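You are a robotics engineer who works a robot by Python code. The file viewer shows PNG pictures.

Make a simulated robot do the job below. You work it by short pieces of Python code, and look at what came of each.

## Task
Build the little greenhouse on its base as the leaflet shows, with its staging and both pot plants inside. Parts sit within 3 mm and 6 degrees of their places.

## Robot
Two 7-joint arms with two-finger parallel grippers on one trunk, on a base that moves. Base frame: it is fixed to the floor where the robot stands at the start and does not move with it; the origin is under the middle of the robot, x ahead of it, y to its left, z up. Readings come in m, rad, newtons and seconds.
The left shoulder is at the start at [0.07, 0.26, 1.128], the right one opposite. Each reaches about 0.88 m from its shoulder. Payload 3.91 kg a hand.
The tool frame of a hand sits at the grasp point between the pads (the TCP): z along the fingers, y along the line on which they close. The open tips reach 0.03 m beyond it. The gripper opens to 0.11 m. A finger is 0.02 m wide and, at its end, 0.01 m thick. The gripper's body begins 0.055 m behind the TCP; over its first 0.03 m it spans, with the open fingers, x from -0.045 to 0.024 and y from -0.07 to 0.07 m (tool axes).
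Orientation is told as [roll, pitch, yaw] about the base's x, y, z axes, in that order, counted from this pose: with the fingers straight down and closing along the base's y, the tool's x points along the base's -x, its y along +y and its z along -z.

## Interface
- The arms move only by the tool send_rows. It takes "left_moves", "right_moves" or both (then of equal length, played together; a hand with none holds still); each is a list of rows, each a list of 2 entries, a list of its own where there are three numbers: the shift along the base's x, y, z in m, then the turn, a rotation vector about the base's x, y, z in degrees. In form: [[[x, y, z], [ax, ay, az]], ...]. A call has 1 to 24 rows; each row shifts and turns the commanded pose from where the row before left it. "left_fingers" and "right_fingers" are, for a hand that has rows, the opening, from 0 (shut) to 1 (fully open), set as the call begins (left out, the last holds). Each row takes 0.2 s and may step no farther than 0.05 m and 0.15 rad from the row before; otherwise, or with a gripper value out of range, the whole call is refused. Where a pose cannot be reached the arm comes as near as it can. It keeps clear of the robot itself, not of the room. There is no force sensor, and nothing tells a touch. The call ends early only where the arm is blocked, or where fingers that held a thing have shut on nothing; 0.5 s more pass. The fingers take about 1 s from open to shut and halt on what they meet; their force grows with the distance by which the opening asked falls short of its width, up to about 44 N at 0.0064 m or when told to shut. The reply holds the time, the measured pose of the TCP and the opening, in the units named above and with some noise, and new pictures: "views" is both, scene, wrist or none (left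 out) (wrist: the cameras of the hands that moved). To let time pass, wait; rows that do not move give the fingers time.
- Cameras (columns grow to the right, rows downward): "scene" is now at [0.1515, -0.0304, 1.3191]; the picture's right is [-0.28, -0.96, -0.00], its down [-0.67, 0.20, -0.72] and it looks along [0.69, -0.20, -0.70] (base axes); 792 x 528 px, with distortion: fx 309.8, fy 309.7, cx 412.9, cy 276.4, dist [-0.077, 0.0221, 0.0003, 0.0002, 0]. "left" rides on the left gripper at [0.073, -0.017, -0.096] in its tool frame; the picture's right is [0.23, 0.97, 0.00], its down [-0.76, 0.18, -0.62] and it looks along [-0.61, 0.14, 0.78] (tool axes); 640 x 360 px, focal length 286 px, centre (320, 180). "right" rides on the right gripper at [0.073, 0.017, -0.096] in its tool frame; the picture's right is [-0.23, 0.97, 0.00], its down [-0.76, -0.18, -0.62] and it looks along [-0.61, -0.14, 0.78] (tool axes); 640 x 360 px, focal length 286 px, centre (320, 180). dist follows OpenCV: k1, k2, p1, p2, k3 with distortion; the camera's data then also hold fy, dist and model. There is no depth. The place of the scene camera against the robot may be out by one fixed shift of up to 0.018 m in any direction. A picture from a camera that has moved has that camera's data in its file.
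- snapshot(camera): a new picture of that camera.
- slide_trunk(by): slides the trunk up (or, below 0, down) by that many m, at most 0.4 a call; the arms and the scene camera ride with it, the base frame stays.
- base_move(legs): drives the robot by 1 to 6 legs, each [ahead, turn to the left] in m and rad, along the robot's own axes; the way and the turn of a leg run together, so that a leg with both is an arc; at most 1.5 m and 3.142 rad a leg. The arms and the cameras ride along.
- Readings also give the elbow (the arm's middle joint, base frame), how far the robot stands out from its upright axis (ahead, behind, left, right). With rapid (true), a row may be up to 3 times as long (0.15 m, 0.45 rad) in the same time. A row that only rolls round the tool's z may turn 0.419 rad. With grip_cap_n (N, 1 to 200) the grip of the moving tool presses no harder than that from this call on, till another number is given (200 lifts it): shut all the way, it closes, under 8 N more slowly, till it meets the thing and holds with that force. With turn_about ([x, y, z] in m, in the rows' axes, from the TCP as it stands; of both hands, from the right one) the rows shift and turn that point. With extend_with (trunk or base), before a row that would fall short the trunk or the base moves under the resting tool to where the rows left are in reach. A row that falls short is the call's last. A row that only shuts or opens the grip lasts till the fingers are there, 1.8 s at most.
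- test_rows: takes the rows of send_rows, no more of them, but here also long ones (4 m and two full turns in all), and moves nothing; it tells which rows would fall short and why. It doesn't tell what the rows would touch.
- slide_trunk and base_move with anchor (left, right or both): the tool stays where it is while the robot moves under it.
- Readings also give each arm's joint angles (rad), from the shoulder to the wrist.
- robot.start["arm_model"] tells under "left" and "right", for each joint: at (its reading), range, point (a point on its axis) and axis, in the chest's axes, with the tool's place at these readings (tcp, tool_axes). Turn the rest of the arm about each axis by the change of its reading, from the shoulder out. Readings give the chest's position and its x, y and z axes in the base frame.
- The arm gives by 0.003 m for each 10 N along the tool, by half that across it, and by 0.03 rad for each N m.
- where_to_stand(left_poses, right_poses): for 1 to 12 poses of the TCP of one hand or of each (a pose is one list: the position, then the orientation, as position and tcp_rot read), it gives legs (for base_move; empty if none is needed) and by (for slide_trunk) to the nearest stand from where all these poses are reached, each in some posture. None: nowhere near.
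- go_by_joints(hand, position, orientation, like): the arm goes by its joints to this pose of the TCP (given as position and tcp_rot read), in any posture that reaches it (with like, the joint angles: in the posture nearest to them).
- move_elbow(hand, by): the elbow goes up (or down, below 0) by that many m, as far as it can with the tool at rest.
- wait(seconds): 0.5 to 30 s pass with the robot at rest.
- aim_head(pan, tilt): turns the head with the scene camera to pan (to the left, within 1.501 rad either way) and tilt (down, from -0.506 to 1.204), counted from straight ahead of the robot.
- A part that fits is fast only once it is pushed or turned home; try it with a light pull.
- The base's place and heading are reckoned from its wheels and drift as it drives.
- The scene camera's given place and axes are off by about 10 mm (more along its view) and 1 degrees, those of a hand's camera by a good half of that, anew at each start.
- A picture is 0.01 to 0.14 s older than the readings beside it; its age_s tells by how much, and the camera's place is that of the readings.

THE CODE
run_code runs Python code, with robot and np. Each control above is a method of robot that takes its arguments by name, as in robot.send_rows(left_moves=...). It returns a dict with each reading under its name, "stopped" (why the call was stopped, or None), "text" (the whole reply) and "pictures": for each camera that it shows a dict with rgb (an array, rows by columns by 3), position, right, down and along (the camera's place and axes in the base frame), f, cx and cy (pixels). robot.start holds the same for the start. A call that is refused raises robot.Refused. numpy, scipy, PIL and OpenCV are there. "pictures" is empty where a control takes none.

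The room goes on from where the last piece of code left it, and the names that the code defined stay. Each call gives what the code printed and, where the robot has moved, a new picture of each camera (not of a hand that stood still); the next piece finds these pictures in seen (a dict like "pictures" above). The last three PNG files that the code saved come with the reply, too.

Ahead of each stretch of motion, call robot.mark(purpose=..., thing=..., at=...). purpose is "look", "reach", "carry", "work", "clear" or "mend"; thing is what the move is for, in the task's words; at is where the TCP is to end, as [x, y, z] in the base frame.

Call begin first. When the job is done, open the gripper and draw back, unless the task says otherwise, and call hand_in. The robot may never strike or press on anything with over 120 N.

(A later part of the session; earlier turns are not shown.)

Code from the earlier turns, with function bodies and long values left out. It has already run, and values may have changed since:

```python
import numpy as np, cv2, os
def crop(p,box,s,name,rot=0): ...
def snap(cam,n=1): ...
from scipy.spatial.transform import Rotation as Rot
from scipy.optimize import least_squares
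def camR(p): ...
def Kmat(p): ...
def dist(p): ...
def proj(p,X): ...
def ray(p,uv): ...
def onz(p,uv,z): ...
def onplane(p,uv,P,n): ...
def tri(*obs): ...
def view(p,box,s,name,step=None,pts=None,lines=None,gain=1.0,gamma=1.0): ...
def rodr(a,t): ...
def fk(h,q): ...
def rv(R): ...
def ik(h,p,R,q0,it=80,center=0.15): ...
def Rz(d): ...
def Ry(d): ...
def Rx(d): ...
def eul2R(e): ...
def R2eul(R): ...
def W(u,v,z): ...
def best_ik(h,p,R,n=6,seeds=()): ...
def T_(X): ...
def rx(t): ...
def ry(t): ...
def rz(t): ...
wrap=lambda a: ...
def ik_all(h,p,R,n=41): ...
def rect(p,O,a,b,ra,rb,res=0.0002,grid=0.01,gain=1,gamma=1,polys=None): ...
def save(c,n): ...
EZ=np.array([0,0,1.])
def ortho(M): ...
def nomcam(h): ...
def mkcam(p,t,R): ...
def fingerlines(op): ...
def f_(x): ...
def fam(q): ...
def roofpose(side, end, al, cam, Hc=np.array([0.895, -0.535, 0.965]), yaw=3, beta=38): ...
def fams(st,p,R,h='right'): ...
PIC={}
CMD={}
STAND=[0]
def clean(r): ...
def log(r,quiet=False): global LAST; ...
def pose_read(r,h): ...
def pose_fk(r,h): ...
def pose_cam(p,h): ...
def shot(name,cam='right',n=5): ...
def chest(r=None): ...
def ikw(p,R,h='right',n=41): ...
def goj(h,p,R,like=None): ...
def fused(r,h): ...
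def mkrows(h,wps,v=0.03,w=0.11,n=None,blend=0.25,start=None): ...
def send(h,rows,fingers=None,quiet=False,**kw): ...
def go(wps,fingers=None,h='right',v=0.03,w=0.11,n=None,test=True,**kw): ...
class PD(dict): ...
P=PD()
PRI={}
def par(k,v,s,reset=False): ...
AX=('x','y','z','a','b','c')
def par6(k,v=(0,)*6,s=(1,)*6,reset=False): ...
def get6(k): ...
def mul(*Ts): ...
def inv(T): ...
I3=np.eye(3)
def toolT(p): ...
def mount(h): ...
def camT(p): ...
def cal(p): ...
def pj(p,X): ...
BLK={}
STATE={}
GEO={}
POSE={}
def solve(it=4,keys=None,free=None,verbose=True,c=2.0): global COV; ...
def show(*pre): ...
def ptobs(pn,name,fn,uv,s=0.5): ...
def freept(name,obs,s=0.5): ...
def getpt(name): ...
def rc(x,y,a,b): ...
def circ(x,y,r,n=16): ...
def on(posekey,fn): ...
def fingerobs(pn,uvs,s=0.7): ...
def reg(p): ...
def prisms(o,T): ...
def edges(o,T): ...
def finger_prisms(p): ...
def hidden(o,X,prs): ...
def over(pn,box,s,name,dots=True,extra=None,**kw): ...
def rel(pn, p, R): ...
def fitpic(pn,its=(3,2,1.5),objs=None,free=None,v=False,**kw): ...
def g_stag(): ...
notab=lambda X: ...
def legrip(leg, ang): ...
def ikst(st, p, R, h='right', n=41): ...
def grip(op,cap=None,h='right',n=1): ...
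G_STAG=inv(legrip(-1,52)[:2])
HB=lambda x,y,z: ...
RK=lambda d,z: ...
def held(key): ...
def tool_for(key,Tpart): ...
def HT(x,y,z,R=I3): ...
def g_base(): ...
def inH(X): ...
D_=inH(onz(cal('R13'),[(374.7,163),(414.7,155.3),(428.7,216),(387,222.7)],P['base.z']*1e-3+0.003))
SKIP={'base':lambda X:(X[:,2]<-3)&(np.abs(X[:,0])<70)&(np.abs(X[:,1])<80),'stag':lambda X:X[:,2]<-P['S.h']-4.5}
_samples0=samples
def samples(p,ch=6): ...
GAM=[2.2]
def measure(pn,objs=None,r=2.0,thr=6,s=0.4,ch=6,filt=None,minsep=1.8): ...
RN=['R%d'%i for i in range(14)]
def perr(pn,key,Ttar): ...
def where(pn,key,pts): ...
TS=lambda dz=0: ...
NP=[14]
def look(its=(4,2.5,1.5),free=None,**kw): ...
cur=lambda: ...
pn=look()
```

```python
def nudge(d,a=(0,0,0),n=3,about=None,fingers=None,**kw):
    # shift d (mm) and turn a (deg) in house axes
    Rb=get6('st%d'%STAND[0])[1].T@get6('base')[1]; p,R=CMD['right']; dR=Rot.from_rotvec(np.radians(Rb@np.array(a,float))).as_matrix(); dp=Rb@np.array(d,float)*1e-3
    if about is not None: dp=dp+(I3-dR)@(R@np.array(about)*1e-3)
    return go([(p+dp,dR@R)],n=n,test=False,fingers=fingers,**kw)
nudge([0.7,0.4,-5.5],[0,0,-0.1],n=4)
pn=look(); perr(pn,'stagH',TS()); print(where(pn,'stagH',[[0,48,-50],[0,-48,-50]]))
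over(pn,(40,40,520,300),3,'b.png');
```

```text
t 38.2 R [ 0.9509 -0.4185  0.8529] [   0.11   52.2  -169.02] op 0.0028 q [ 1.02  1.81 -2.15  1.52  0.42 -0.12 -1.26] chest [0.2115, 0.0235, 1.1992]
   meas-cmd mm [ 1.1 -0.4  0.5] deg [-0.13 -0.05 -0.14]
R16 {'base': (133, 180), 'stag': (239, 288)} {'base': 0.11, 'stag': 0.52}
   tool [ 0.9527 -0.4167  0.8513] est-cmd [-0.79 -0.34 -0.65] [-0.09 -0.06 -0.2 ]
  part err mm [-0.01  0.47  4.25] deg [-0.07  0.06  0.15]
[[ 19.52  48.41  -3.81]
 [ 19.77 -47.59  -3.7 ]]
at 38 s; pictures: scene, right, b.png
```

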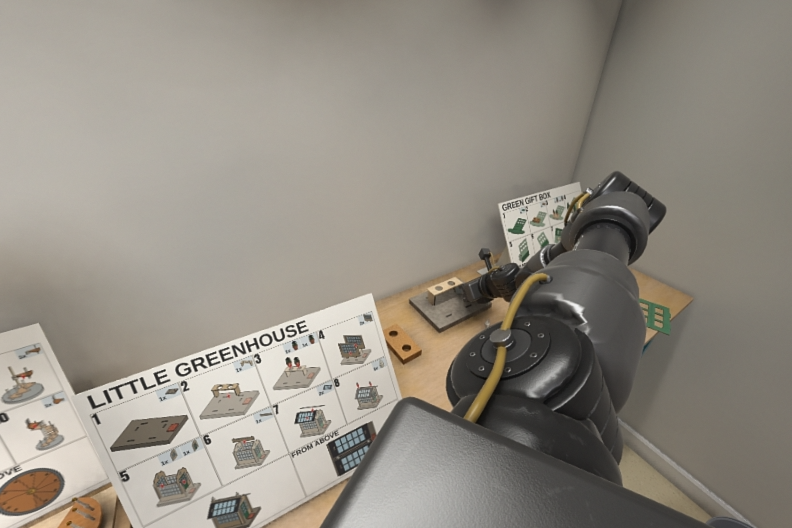

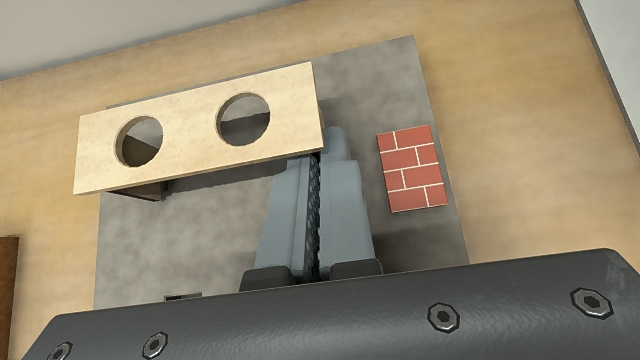

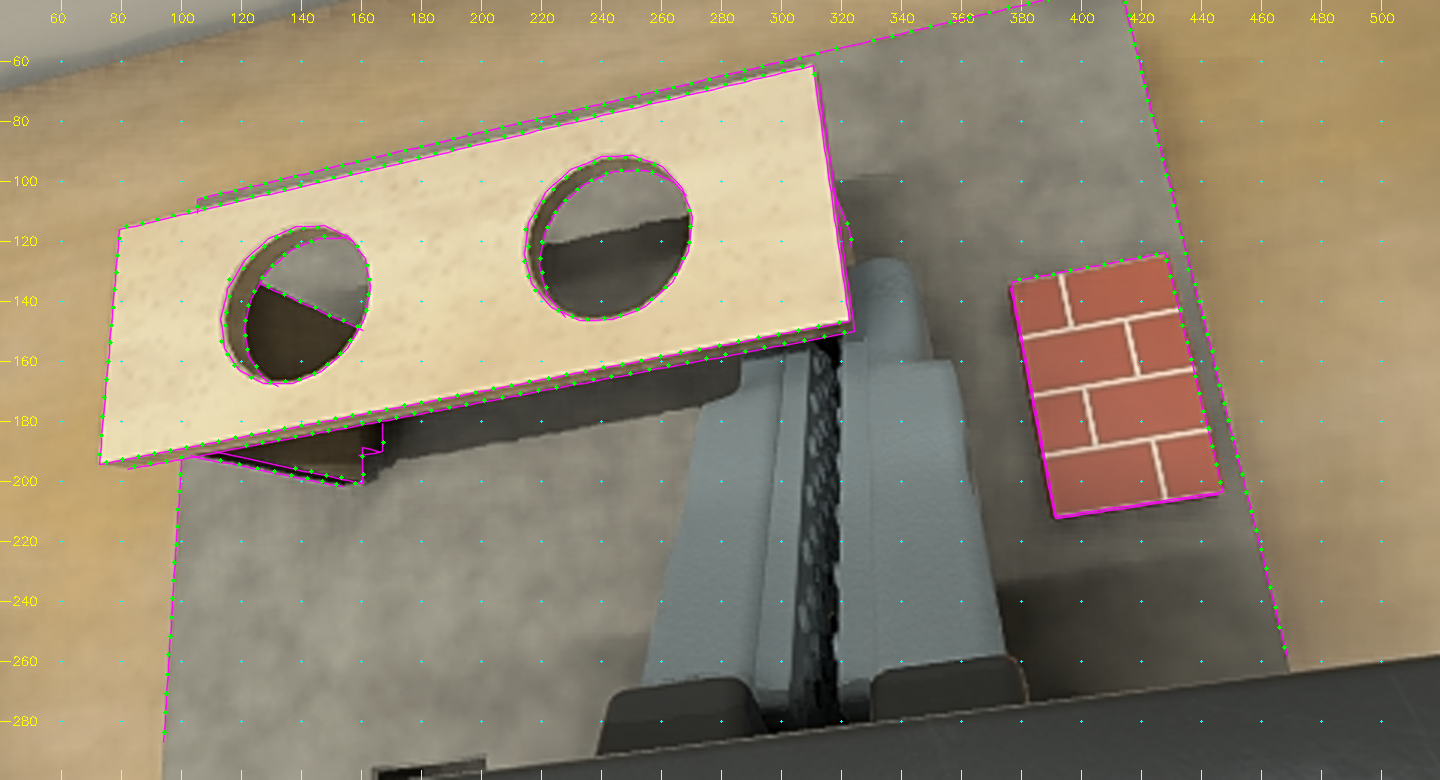

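```python
robot.mark(purpose='work',thing='staging',at=(CMD['right'][0]-[0,0,0.0065]).round(3).tolist())
nudge([0,-0.4,-6.5],n=4)
def rehold(obj,key,G=None):
    old=STATE[obj]; v=[P[old+'.'+a] for a in AX]; par6(key,v,(2,2,2,2,2,2),True); G=G if G is not None else HOLD[old]; HOLD[key]=G
    POSE[key]=lambda p:mul(toolT(p),G,get6(key)); STATE[obj]=key
HOLD={'stagH':G_STAG}
rehold('stag','stagH2')
pn=look(free=['stagH2']); perr(pn,'stagH2',TS()); show('stagH.','stagH2'); print(where(pn,'stagH2',[[0,48,-42],[0,-48,-42]]))
over(pn,(130,160,220,220),12,'b.png',gamma=0.5);
```

```text
t 39.2 R [ 0.9504 -0.4194  0.8489] [   0.11   52.6  -169.14] op 0.0028 q [ 1.02  1.79 -2.18  1.5   0.45 -0.12 -1.25] chest [0.2106, 0.0245, 1.2005]
   meas-cmd mm [ 0.3 -0.1  3.3] deg [-0.05 -0.43 -0.22]
R17 {'base': (134, 184), 'stag': (234, 287)} {'base': 0.11, 'stag': 0.28}
   tool [ 0.9524 -0.4166  0.8471] est-cmd [-1.13  0.14  1.64] [-0.01 -0.42 -0.34]
  part err mm [-0.08  0.58  0.17] deg [-0.12 -0.24 -0.05]
stagH. x=0.49(0.39) y=0.04(0.31) z=-0.13(0.60) a=-0.06(0.12) b=0.31(0.10) c=-0.02(0.08)
stagH2 .x=0.63(0.06) .y=0.09(0.07) .z=-0.21(0.11) .a=-0.12(0.09) .b=0.39(0.12) .c=-0.07(0.06)
[[ 19.84  48.5    0.07]
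 [ 19.76 -47.5    0.26]]
at 39 s; pictures: scene, right, b.png
```

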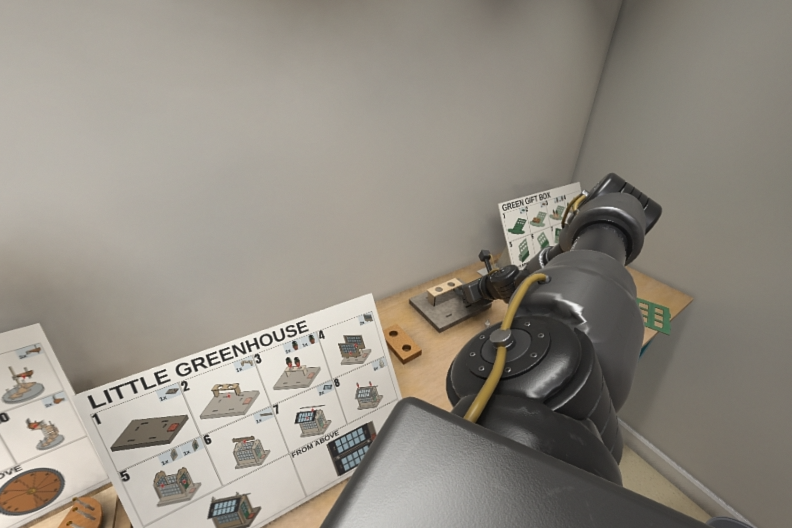

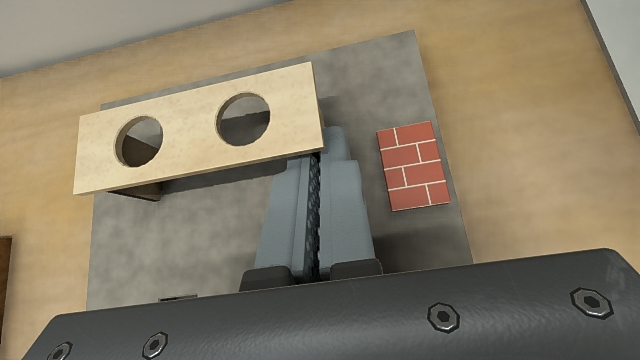

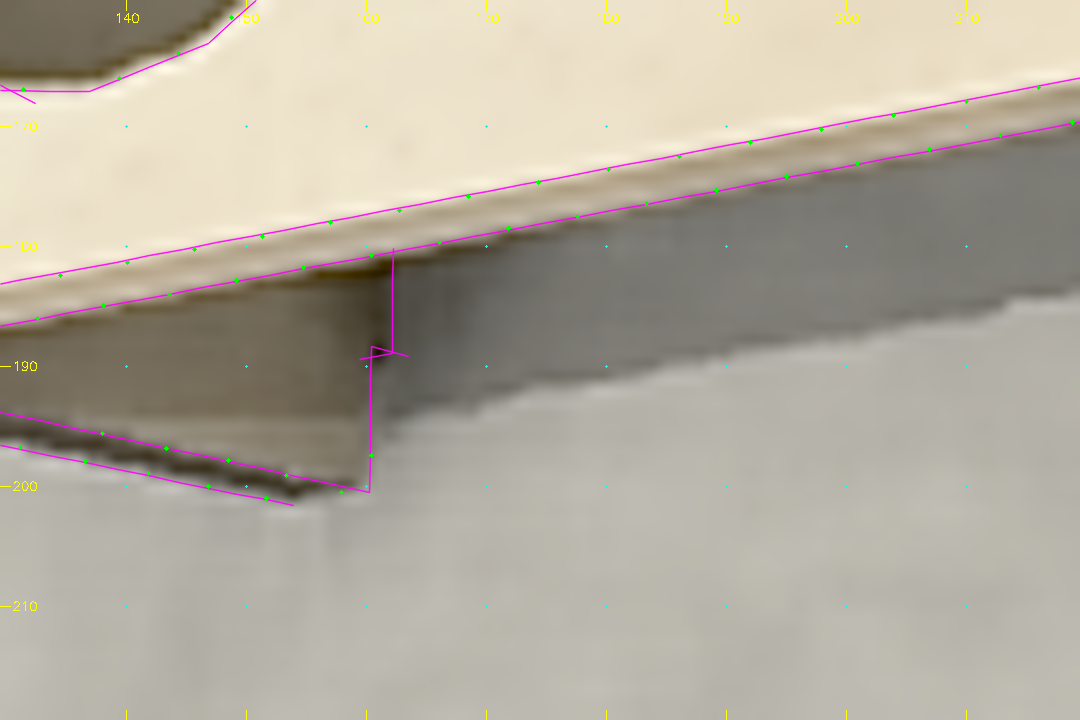

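```python
nudge([0,-0.2,4.8],n=3)
rehold('stag','stagH3')
pn=look(free=['stagH3']); perr(pn,'stagH3',TS()); show('stagH3'); print(where(pn,'stagH3',[[0,48,-42],[0,-48,-42]]))
```

```text
t 40.2 R [ 0.9523 -0.4193  0.8519] [  -0.17   52.14 -169.02] op 0.0028 q [ 1.01  1.8  -2.15  1.51  0.42 -0.11 -1.25] chest [0.2108, 0.0245, 1.2005]
   meas-cmd mm [1.2 0.6 1.3] deg [-0.04  0.07  0.06]
R18 {'base': (133, 181), 'stag': (238, 288)} {'base': 0.14, 'stag': 0.27}
   tool [ 0.9528 -0.4169  0.8499] est-cmd [-0.78  0.06 -0.33] [-0.03  0.03 -0.17]
  part err mm [0.2  0.34 2.8 ] deg [-0.07  0.2   0.13]
stagH3 .x=0.64(0.06) .y=0.12(0.07) .z=-0.24(0.11) .a=-0.15(0.08) .b=0.38(0.12) .c=-0.07(0.06)
[[ 19.65  48.29   2.74]
 [ 19.87 -47.71   2.86]]
at 40 s; pictures: scene
```

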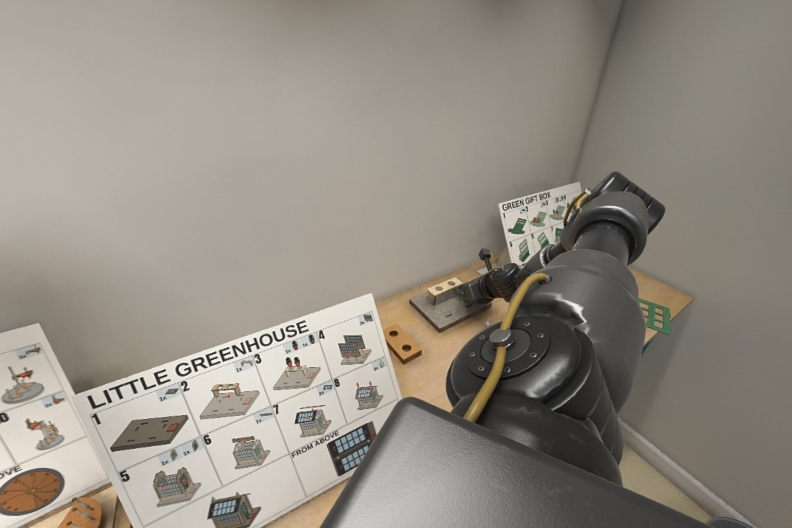

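```python
nudge([0,-0.2,-8.3],n=4)
rehold('stag','stagH4'); pn=look(free=['stagH4']); perr(pn,'stagH4',TS()); print(where(pn,'stagH4',[[0,48,-42],[0,-48,-42]]))
nudge([0,0,7.0],n=3)
rehold('stag','stagH5'); pn=look(free=['stagH5']); perr(pn,'stagH5',TS()); print(where(pn,'stagH5',[[0,48,-42],[0,-48,-42]])); show('stagH5')
```

```text
t 41.1 R [ 0.9521 -0.4185  0.8481] [   0.     52.83 -169.08] op 0.0028 q [ 1.01  1.79 -2.18  1.5   0.46 -0.12 -1.24] chest [0.2093, 0.0246, 1.1996]
   meas-cmd mm [1.  0.8 5.6] deg [ 0.02 -0.61 -0.11]
R19 {'base': (133, 185), 'stag': (236, 287)} {'base': 0.11, 'stag': 0.26}
   tool [ 0.9525 -0.4173  0.8469] est-cmd [-1.13 -0.15  4.92] [ 0.12 -0.6  -0.28]
  part err mm [-0.19 -0.04  0.04] deg [ 0.06 -0.41  0.07]
[[ 19.76  48.     0.08]
 [ 19.88 -48.    -0.02]]
t 41.9 R [ 0.9524 -0.4182  0.8486] [   0.     52.31 -169.08] op 0.0028 q [ 1.01  1.8  -2.16  1.51  0.43 -0.12 -1.25] chest [0.2101, 0.0223, 1.1997]
   meas-cmd mm [ 0.7  0.4 -0.8] deg [-0.08 -0.01 -0.1 ]
R20 {'base': (132, 185), 'stag': (236, 287)} {'base': 0.14, 'stag': 0.22}
   tool [ 0.9529 -0.4171  0.8472] est-cmd [-0.75  0.08 -1.73] [-0.02 -0.   -0.28]
  part err mm [0.29 0.1  0.13] deg [-0.01  0.17  0.07]
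[[ 19.81  48.09   0.12]
 [ 19.93 -47.91   0.13]]
stagH5 .x=0.60(0.06) .y=0.12(0.07) .z=-0.23(0.11) .a=-0.08(0.09) .b=0.38(0.12) .c=-0.02(0.06)
at 42 s; pictures: scene
```

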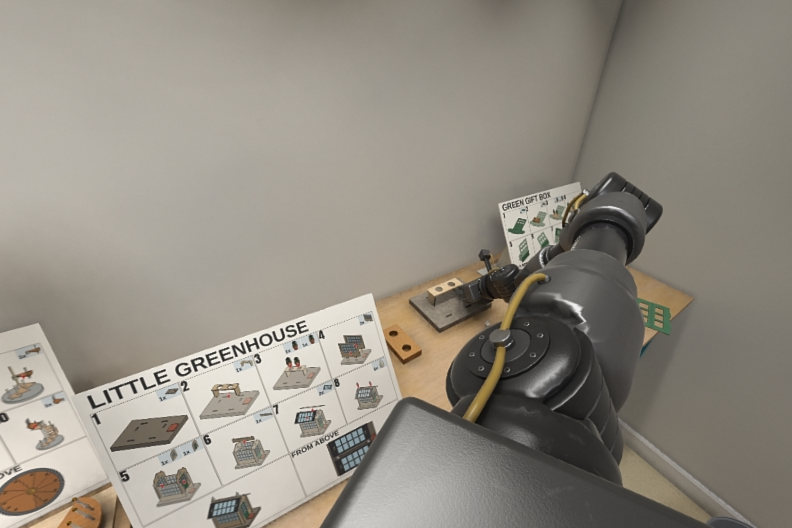

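```python
solve(2); show('camright','base','st3')
ZT=(P['base.z']-P['B.t'])*1e-3; print(ZT)
PL={}
PL['red']=tri((cal('R8'),(98,172)),(cal('R7'),(324.5,260)),(cal('R9'),(95.5,231)))
PL['pink']=tri((cal('R3'),(137,15)),(cal('R2'),(287.5,101)),(cal('R0'),(429.5,227)))
PL['yellow']=tri((cal('R12'),(492.5,124.5)),(cal('R2'),(191,140.5)),(cal('R0'),(348,266)))
PL['purple']=tri((cal('R0'),(406,152.5)),(cal('R1'),(395,127.5)),(cal('C0'),(496.6,256.8)))
print(PL)
def tile(pn,X,w=0.04,n=380,lines=None,up=True,gamma=0.8):
    c=cal(pn); d=np.array(X)-c['position']; d/=np.linalg.norm(d); a=np.cross(d,EZ); a/=np.linalg.norm(a); b=np.cross(a,d)
    pl=None
    if lines is not None:
        pl=[]
        for l in lines: Q=np.atleast_2d(onplane(c,proj(c,l),X,d))-X; pl.append(np.c_[Q@a,Q@b])
    im=rect(c,X,a,b,(-w,w),(-w,w),2*w/n,polys=pl,gamma=gamma)[:n,:n].copy(); cv2.putText(im,pn,(n-50,n-10),0,0.5,(255,255,255),1); return im
rows=[]
for k,pns in dict(red=['R8','R7'],pink=['R0','R11'],yellow=['R12','R2'],purple=['R0','R11']).items():
    rows.append(np.vstack([tile(pn,np.r_[PL[k][0][:2],ZT+0.028]) for pn in pns]))
save(np.hstack(rows),'a.png'); view(PIC['R11'],(0,0,640,360),2.4,'b.png');
```

```text
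solve n 5311 med 0.22 >3: 26 step 0.083
camright .x=0.03(0.32) .y=-4.17(0.31) .z=9.39(0.58) .a=0.00(0.05) .b=-0.10(0.07) .c=-0.40(0.08)
base .x=953.59(0.76) .y=-367.74(0.84) .z=817.54(0.62) .a=0.02(0.04) .b=0.02(0.04) .c=10.85(0.12)
st3 .x=1.04(1.10) .y=1.66(1.71) .z=-0.26(0.28) .a=0.02(0.03) .b=0.04(0.02) .c=0.06(0.10)
0.7998728416580665
{'red': (array([ 0.5262, -0.079 ,  0.8466]), [array([1.5, 0.4]), array([-1.1,  0.5]), array([ 0.9, -1. ])]), 'pink': (array([ 0.7555, -0.3517,  0.843 ]), [array([1. , 2.2]), array([-1.5, -0.1]), array([ 0.4, -0.3])]), 'yellow': (array([ 0.8361, -0.5055,  0.8425]), [array([-0.2,  0.1]), array([-0.1,  0.1]), array([-0. , -0.1])]), 'purple': (array([ 0.5946, -0.3849,  0.8441]), [array([-0.2,  0.1]), array([0.4, 0.2]), array([0.1, 0.2])])}
at 42 s; pictures: a.png, b.png
```

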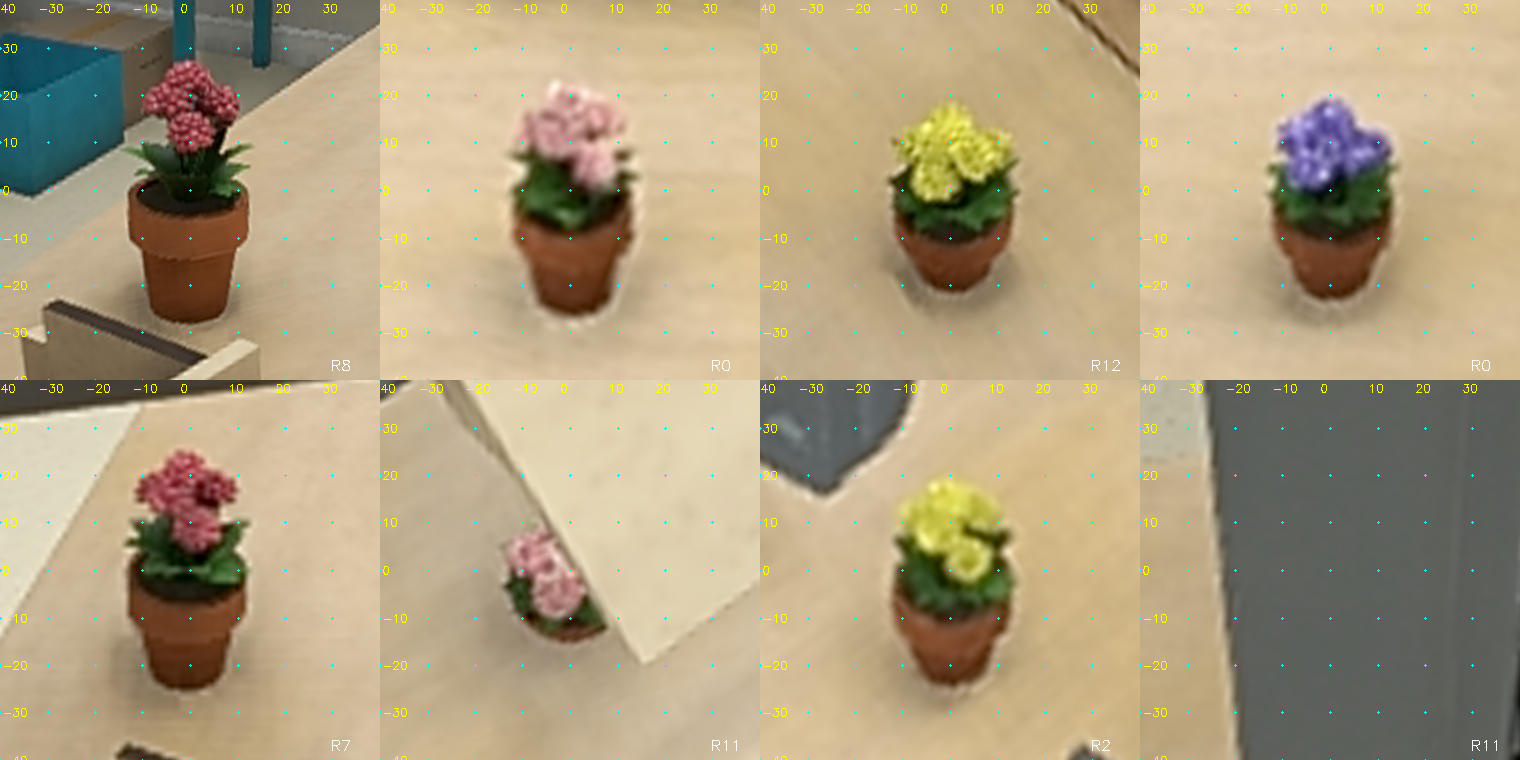

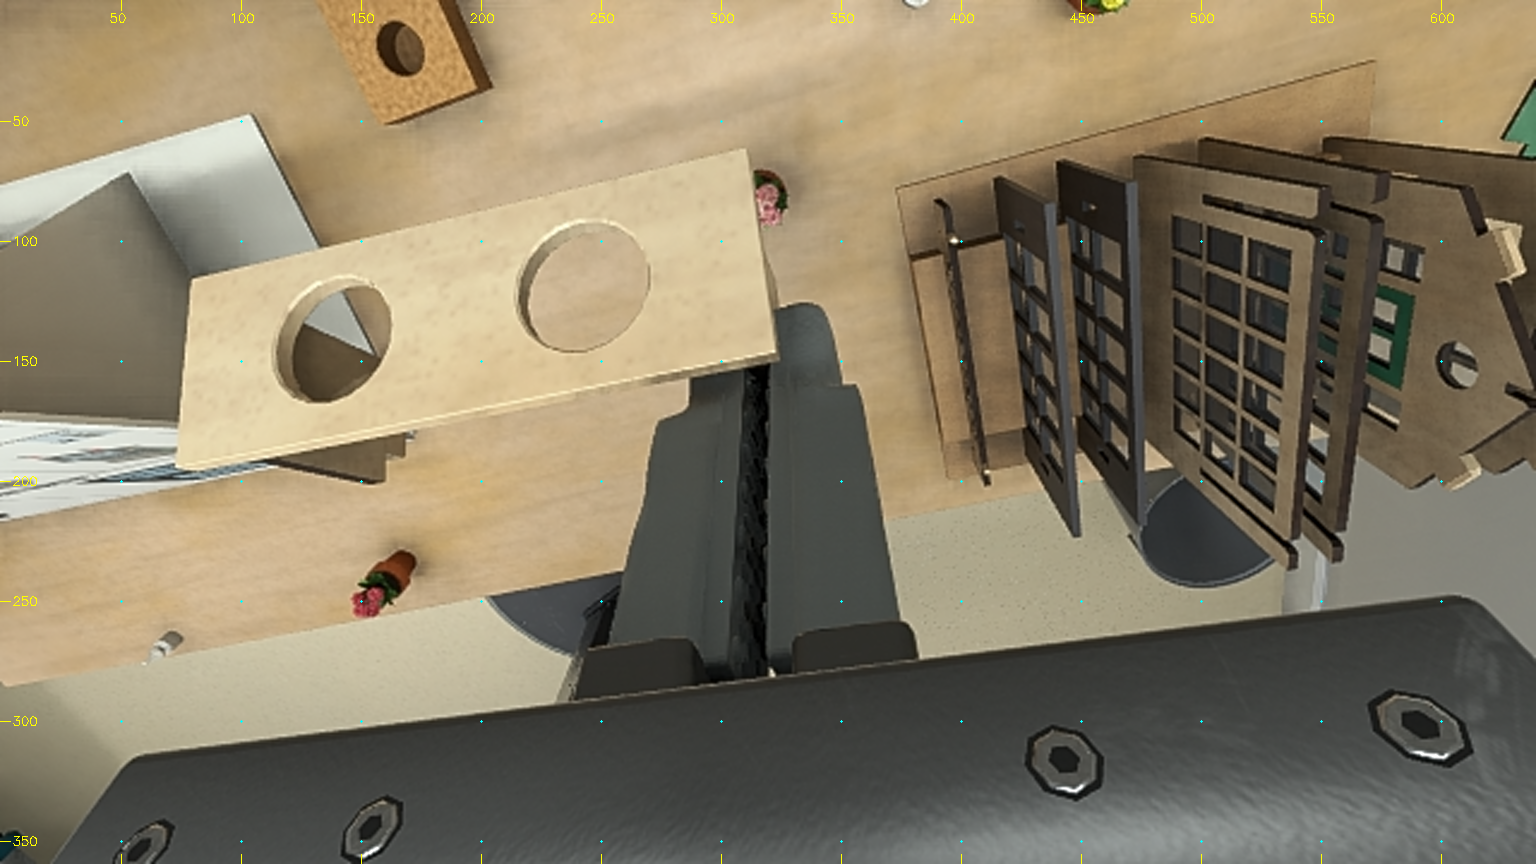

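```python
c=cal('C0'); s=least_squares(lambda x:np.r_[(proj(c,f_(x))-[(505.5,195.5),(593,172),(586,85),(491.5,95.5)]).ravel(),(x[4]-0.42)*300],[0.94,-0.58,10,1.05,0.42,0.3]); GL=s.x; Q=f_(GL); print(GL,Q,T_(Q))
GO=Q[0]; Ga=(Q[1]-Q[0])/GL[4]; Gb=(Q[3]-Q[0])/GL[5]
save(rect(cal('C1'),GO,Ga,Gb,(0,0.42),(0,0.31),0.0003,grid=0),'a.png')
save(rect(cal('R2'),GO,Ga,Gb,(0,0.42),(0,0.31),0.0003,grid=0),'b.png')
save(rect(cal('C3'),GO,Ga,Gb,(0,0.42),(0,0.31),0.0003,grid=0),'c.png') if 'T0' in PIC['C3'] else save(rect(cal('C4'),GO,Ga,Gb,(0,0.42),(0,0.31),0.0003,grid=0),'c.png')
```

```text
[ 0.893  -0.5849  9.9895  1.0349  0.4188  0.2994] [[ 0.893  -0.5849  0.803 ]
 [ 0.9657 -0.9974  0.803 ]
 [ 1.1162 -0.9709  1.0604]
 [ 1.0436 -0.5584  1.0604]] [[ 0.7644 -0.7453  0.803 ]
 [ 0.7566 -1.164   0.803 ]
 [ 0.9094 -1.1668  1.0604]
 [ 0.9172 -0.7481  1.0604]]
at 42 s; pictures: a.png, b.png, c.png
```

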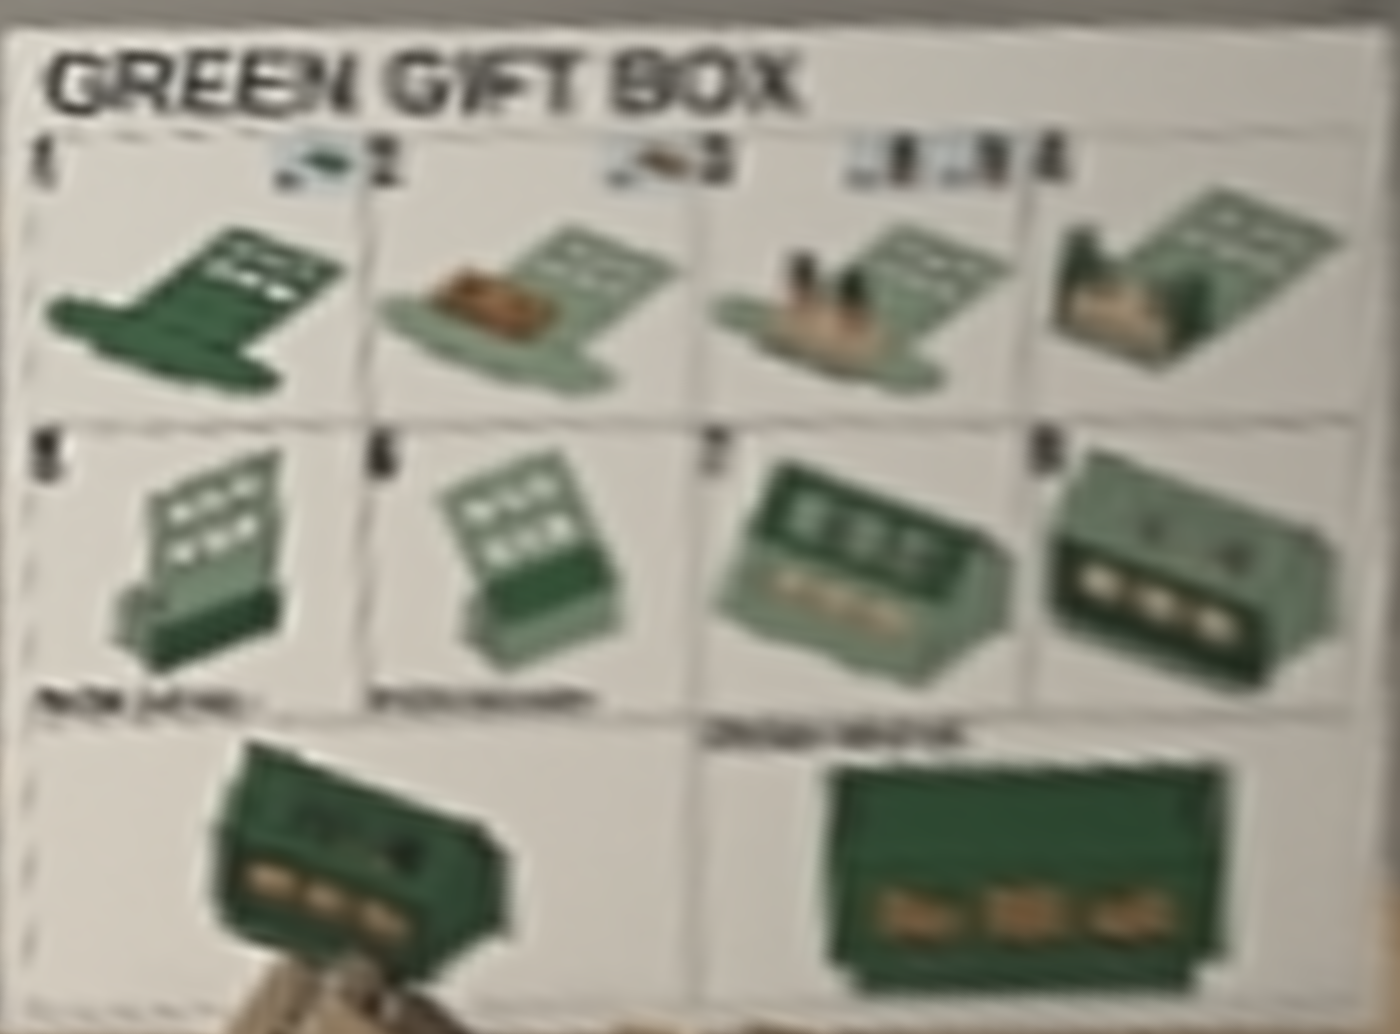

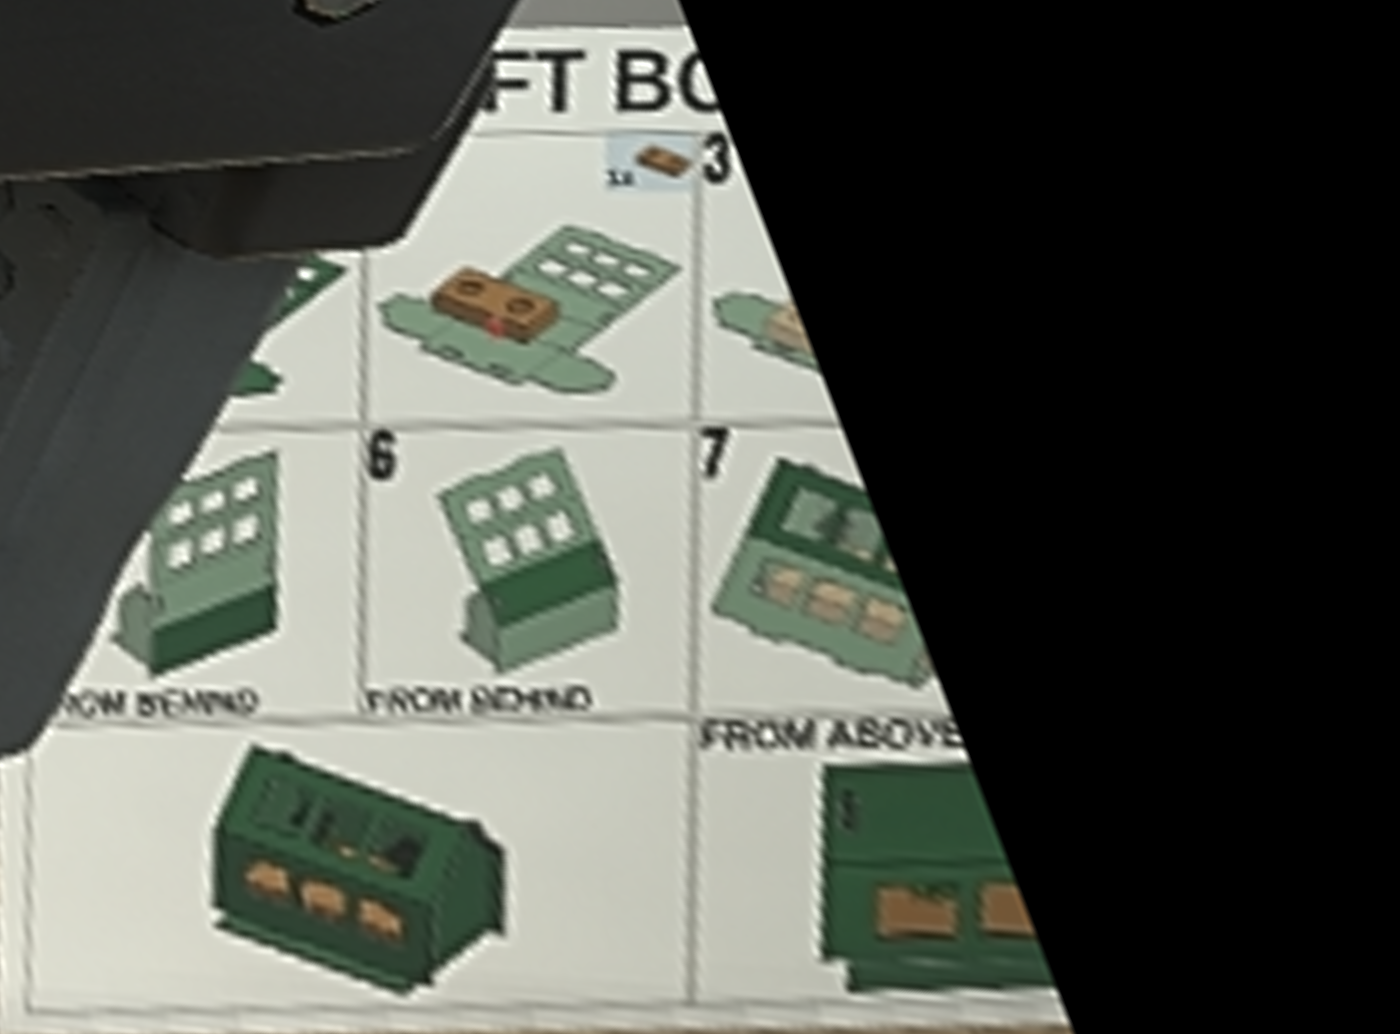

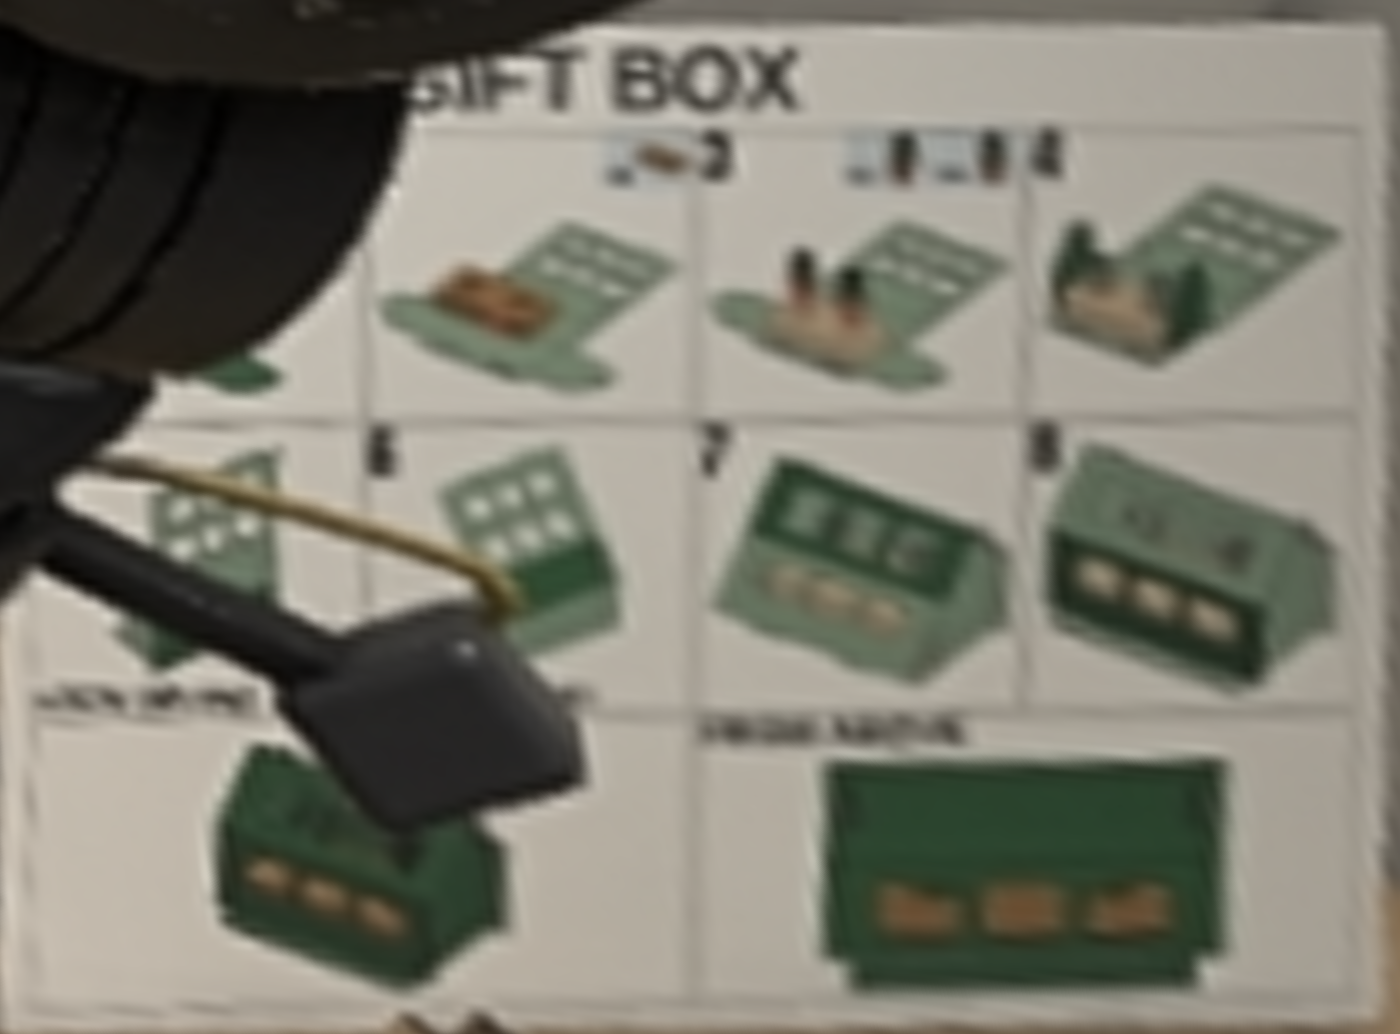

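```python
def sat(c,k=3):
    c=c.astype(np.float32); m=c.mean(2,keepdims=True); return np.clip(m+(c-m)*k,0,255).astype(np.uint8)
a=rect(cal('R2'),GO,Ga,Gb,(0.06,0.16),(0.02,0.09),0.00013,grid=0,gamma=0.6); b=rect(cal('R2'),GO,Ga,Gb,(0.23,0.33),(0.0,0.07),0.00013,grid=0,gamma=0.6)
n=min(a.shape[0],b.shape[0]); t=np.hstack([a[:n],b[:n]]); save(np.vstack([t,sat(t,2.5)]),'a.png')
for pn in PIC:
    if 'T0' in PIC[pn]: print(pn,pj(PIC[pn],np.array([GO+Ga*0.11+Gb*0.06,GO+Ga*0.31+Gb*0.04])).round(0).tolist())
```

```text
R0 [[275.0, 309.0], [202.0, 316.0]]
L0 [[-209.0, 153.0], [-341.0, 135.0]]
C0 [[529.0, 170.0], [572.0, 166.0]]
R1 [[279.0, 280.0], [211.0, 289.0]]
C1 [[524.0, 190.0], [565.0, 184.0]]
L1 [[-148.0, 130.0], [-266.0, 114.0]]
R2 [[97.0, 188.0], [-2.0, 185.0]]
C2 [[653.0, 239.0], [707.0, 240.0]]
L2 [[-806.0, -293.0], [-1270.0, -481.0]]
R3 [[-1112.0, -770.0], [-117052.0, -92796.0]]
C3 [[653.0, 240.0], [707.0, 241.0]]
R4 [[-122143.0, -97661.0], [-141622.0, -143013.0]]
C4 [[653.0, 240.0], [707.0, 241.0]]
R5 [[-121426.0, -86986.0], [-140903.0, -132338.0]]
C5 [[653.0, 240.0], [707.0, 241.0]]
R6 [[-24436.0, -138757.0], [-4703.0, -183783.0]]
R7 [[-25757.0, -137902.0], [-6193.0, -182862.0]]
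C7 [[828.0, 323.0], [955.0, 350.0]]
R8 [[101677.0, -63710.0], [154561.0, -80622.0]]
R9 [[102432.0, -54180.0], [155271.0, -71165.0]]
R10 [[103510.0, -53184.0], [156348.0, -70382.0]]
R11 [[765.0, -220.0], [1087.0, -301.0]]
R12 [[733.0, 13.0], [967.0, -25.0]]
C12 [[538.0, 270.0], [576.0, 258.0]]
R13 [[1108.0, 257.0], [1929.0, 210.0]]
R14 [[1536.0, 245.0], [3114.0, 155.0]]
R15 [[1562.0, 264.0], [3235.0, 188.0]]
R16 [[1668.0, 266.0], [3563.0, 181.0]]
R17 [[1774.0, 263.0], [3934.0, 162.0]]
R18 [[1705.0, 268.0], [3717.0, 180.0]]
R19 [[1790.0, 264.0], [4046.0, 164.0]]
R20 [[1768.0, 267.0], [3934.0, 169.0]]
at 42 s; pictures: a.png
```

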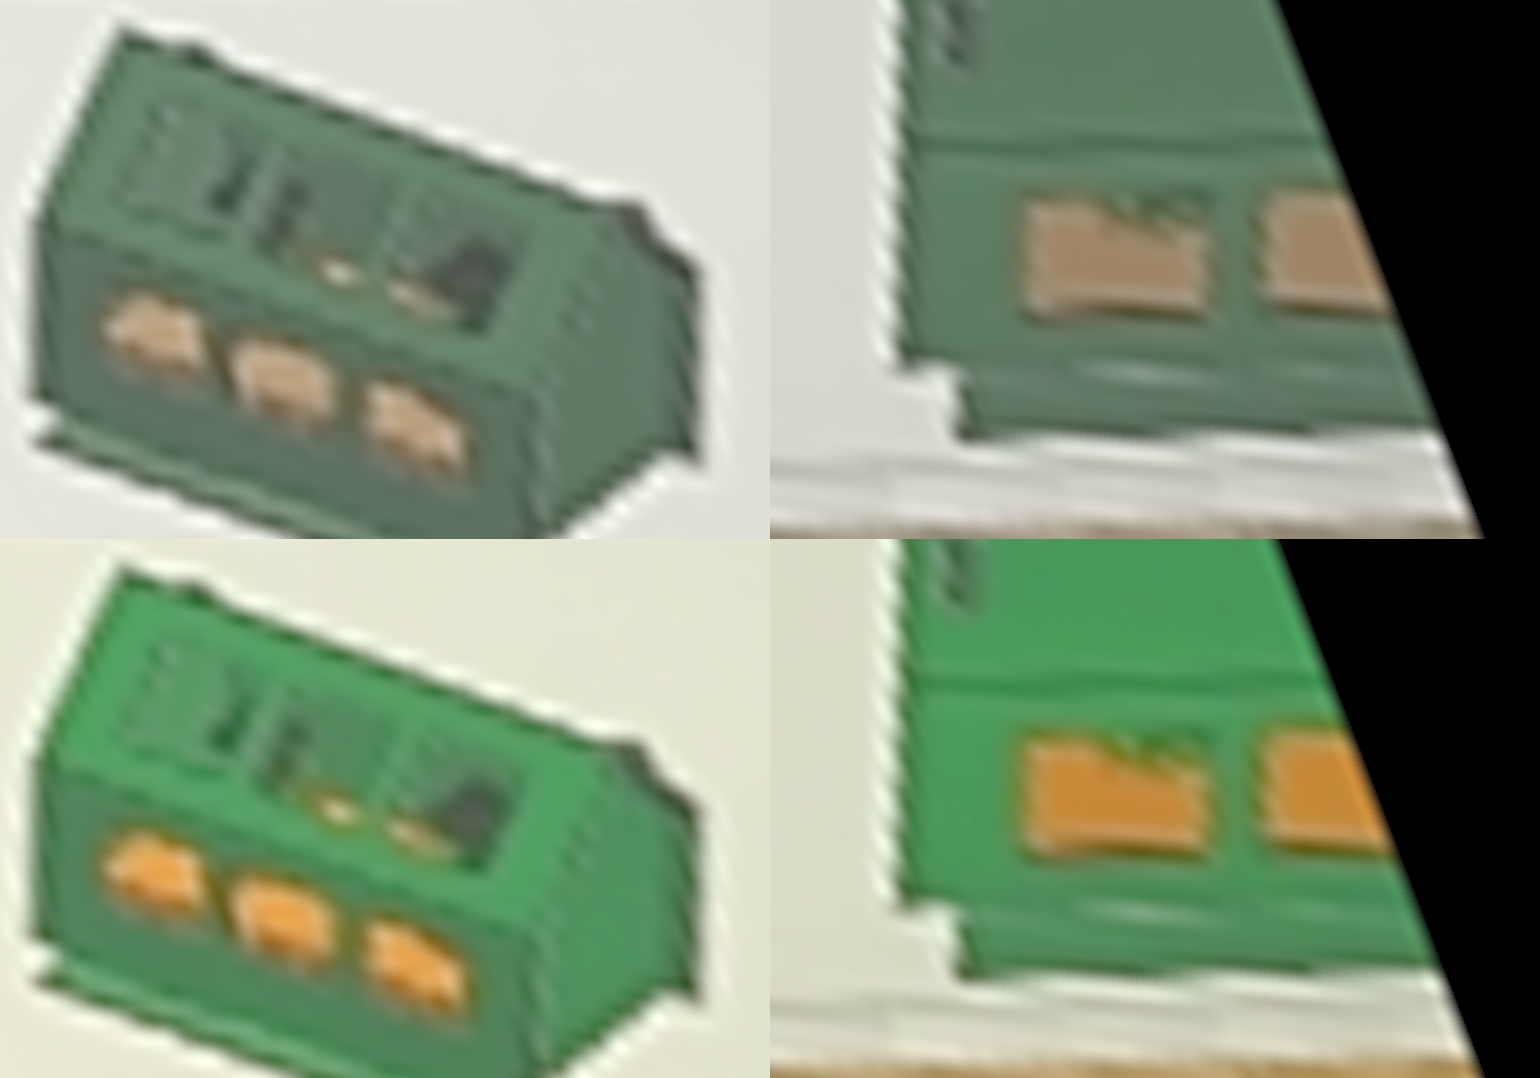

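```python
def grid3(xs,ys,zs,r): return [(x,y,z,r) for x in xs for y in ys for z in zs]
def hand_spheres(op=0.01):
    S=grid3((-0.005,0.005),(-op/2-0.006,op/2+0.006),(0.024,0.012),0.007)+grid3((0,),(-op/2-0.01,op/2+0.01),(0,-0.015,-0.03,-0.045),0.014)
    S+=grid3((-0.032,-0.011,0.011),np.linspace(-0.057,0.057,6),(-0.07,),0.017)+grid3((-0.022,0.006),np.linspace(-0.036,0.036,4),(-0.108,),0.027)
    S+=[(0,0,-0.15,0.042),(0.081,0.016,-0.099,0.031),(0.055,0.01,-0.13,0.02),(0.07,0.01,-0.145,0.015)]
    return np.array(S)
def arm_spheres(q,h='right',st=None):
    c,C=chest() if st is None else (np.array([st[0],st[1],st[3]]),Rz(st[2])); x,R,Pp,A=fk(h,q); Pp=Pp@C.T+c
    S=[np.r_[Pp[5],0.046],np.r_[Pp[4],0.056],np.r_[Pp[3],0.065]]+[np.r_[Pp[4]+(Pp[3]-Pp[4])*f,0.05] for f in(0.25,0.5,0.75)]+[np.r_[Pp[1]+(Pp[3]-Pp[1])*f,0.062] for f in(0.2,0.4,0.6,0.8)]
    return np.array(S)
def tsph(S,T): return np.c_[S[:,:3]@T[1].T+T[0],S[:,3]]
def boxd(S,B):
    c,R,hs=B; d=np.abs((S[:,:3]-c)@R)-hs; return (np.linalg.norm(np.maximum(d,0),axis=1)+np.minimum(d.max(1),0)-S[:,3]).min()
s=least_squares(lambda x:np.r_[(proj(cal('C0'),f_(x))-[(181,350),(382,284),(349,146.5),(105.5,193)]).ravel(),(x[4]-0.42)*300],[0.6,0.3,11,1.1,0.43,0.33]); HL=s.x; print(HL,f_(HL))
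def leafbox(x): Q=f_(x); a=(Q[1]-Q[0])/x[4]; b=(Q[3]-Q[0])/x[5]; return Q.mean(0),np.array([a,b,np.cross(a,b)]).T,np.array([x[4]/2,x[5]/2,0.004])
wl=onz(cal('R13'),[(0,123),(505,1)],ZT); print('table back',wl,T_(wl))
RT=Rz(10.3); rk=(getpt('rk1')+getpt('rk3'))/2; RKp=lambda u,v,z:np.r_[(rk+RT@[u,-v,0])[:2],z]
OBS={'table':(np.array([0.8,-0.35,ZT-0.05]),RT,np.array([0.31,0.8,0.05])),'leaf':leafbox(HL),'gift':leafbox(GL),'wall':(wl.mean(0)+RT@[0.1,0,0.2],RT,np.array([0.1,2,2])),
'rackroof':(RKp(0,0.065,0.845),RT,np.array([0.088,0.022,0.045])),'rackwall':(RKp(0,0.135,0.87),RT,np.array([0.082,0.025,0.072])),'rackgab':(RKp(0,0.2,0.895),RT,np.array([0.064,0.025,0.095])),
'base':(HB(0,-7,-8),get6('base')[1],np.array([0.075,0.098,0.009])),'stag':(HB(20,0,21),get6('base')[1],np.array([0.018,0.053,0.021]))}
for k,v in PL.items(): OBS[k]=(np.r_[v[0][:2],ZT+0.027],I3,np.array([0.013,0.013,0.028]))
def clear(T,q=None,op=0.01,skip=()):
    S=tsph(hand_spheres(op),T)
    if q is not None: S=np.r_[S,arm_spheres(q)]
    return {k:boxd(S,B) for k,B in OBS.items() if k not in skip}
def sphlines(pn,S):
    c=cal(pn); L=[]
    for s_ in S:
        d=s_[:3]-c['position']; a=np.cross(d,EZ); a/=np.linalg.norm(a); b=np.cross(a,d); b/=np.linalg.norm(b); t=np.linspace(0,2*np.pi,17)[:,None]; L.append(proj(c,s_[:3]+s_[3]*(a*np.cos(t)+b*np.sin(t))))
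    return L
r=PIC['C0']['rd']; a=view(PIC['C0'],(570,0,792,240),3.5,None,lines=sphlines('C0',np.r_[tsph(hand_spheres(0.11),fused(r,'right')),arm_spheres(r['right_joint angles'],st=(0,0,0,1.128))[:2]]),gamma=0.6)
r=PIC['C4']['rd']; b=view(PIC['C4'],(490,110,792,350),3.5,None,lines=sphlines('C4',np.r_[tsph(hand_spheres(0.06),fused(r,'right')),arm_spheres(r['right_joint angles'],st=(0.102,0.007,17.3,1.199))[:6]]),gamma=0.6)
save(np.hstack([a,b]),'a.png')
```

```text
[0.5621 0.2981 8.1488 1.0627 0.4204 0.301 ] [[ 0.5621  0.2981  0.803 ]
 [ 0.6217 -0.1181  0.803 ]
 [ 0.7667 -0.0973  1.066 ]
 [ 0.7071  0.3188  1.066 ]]
table back [[ 1.035  -0.0669  0.7999]
 [ 1.122  -0.5348  0.7999]] [[ 1.003  -0.264   0.7999]
 [ 0.9987 -0.7399  0.7999]]
at 42 s; pictures: a.png
```

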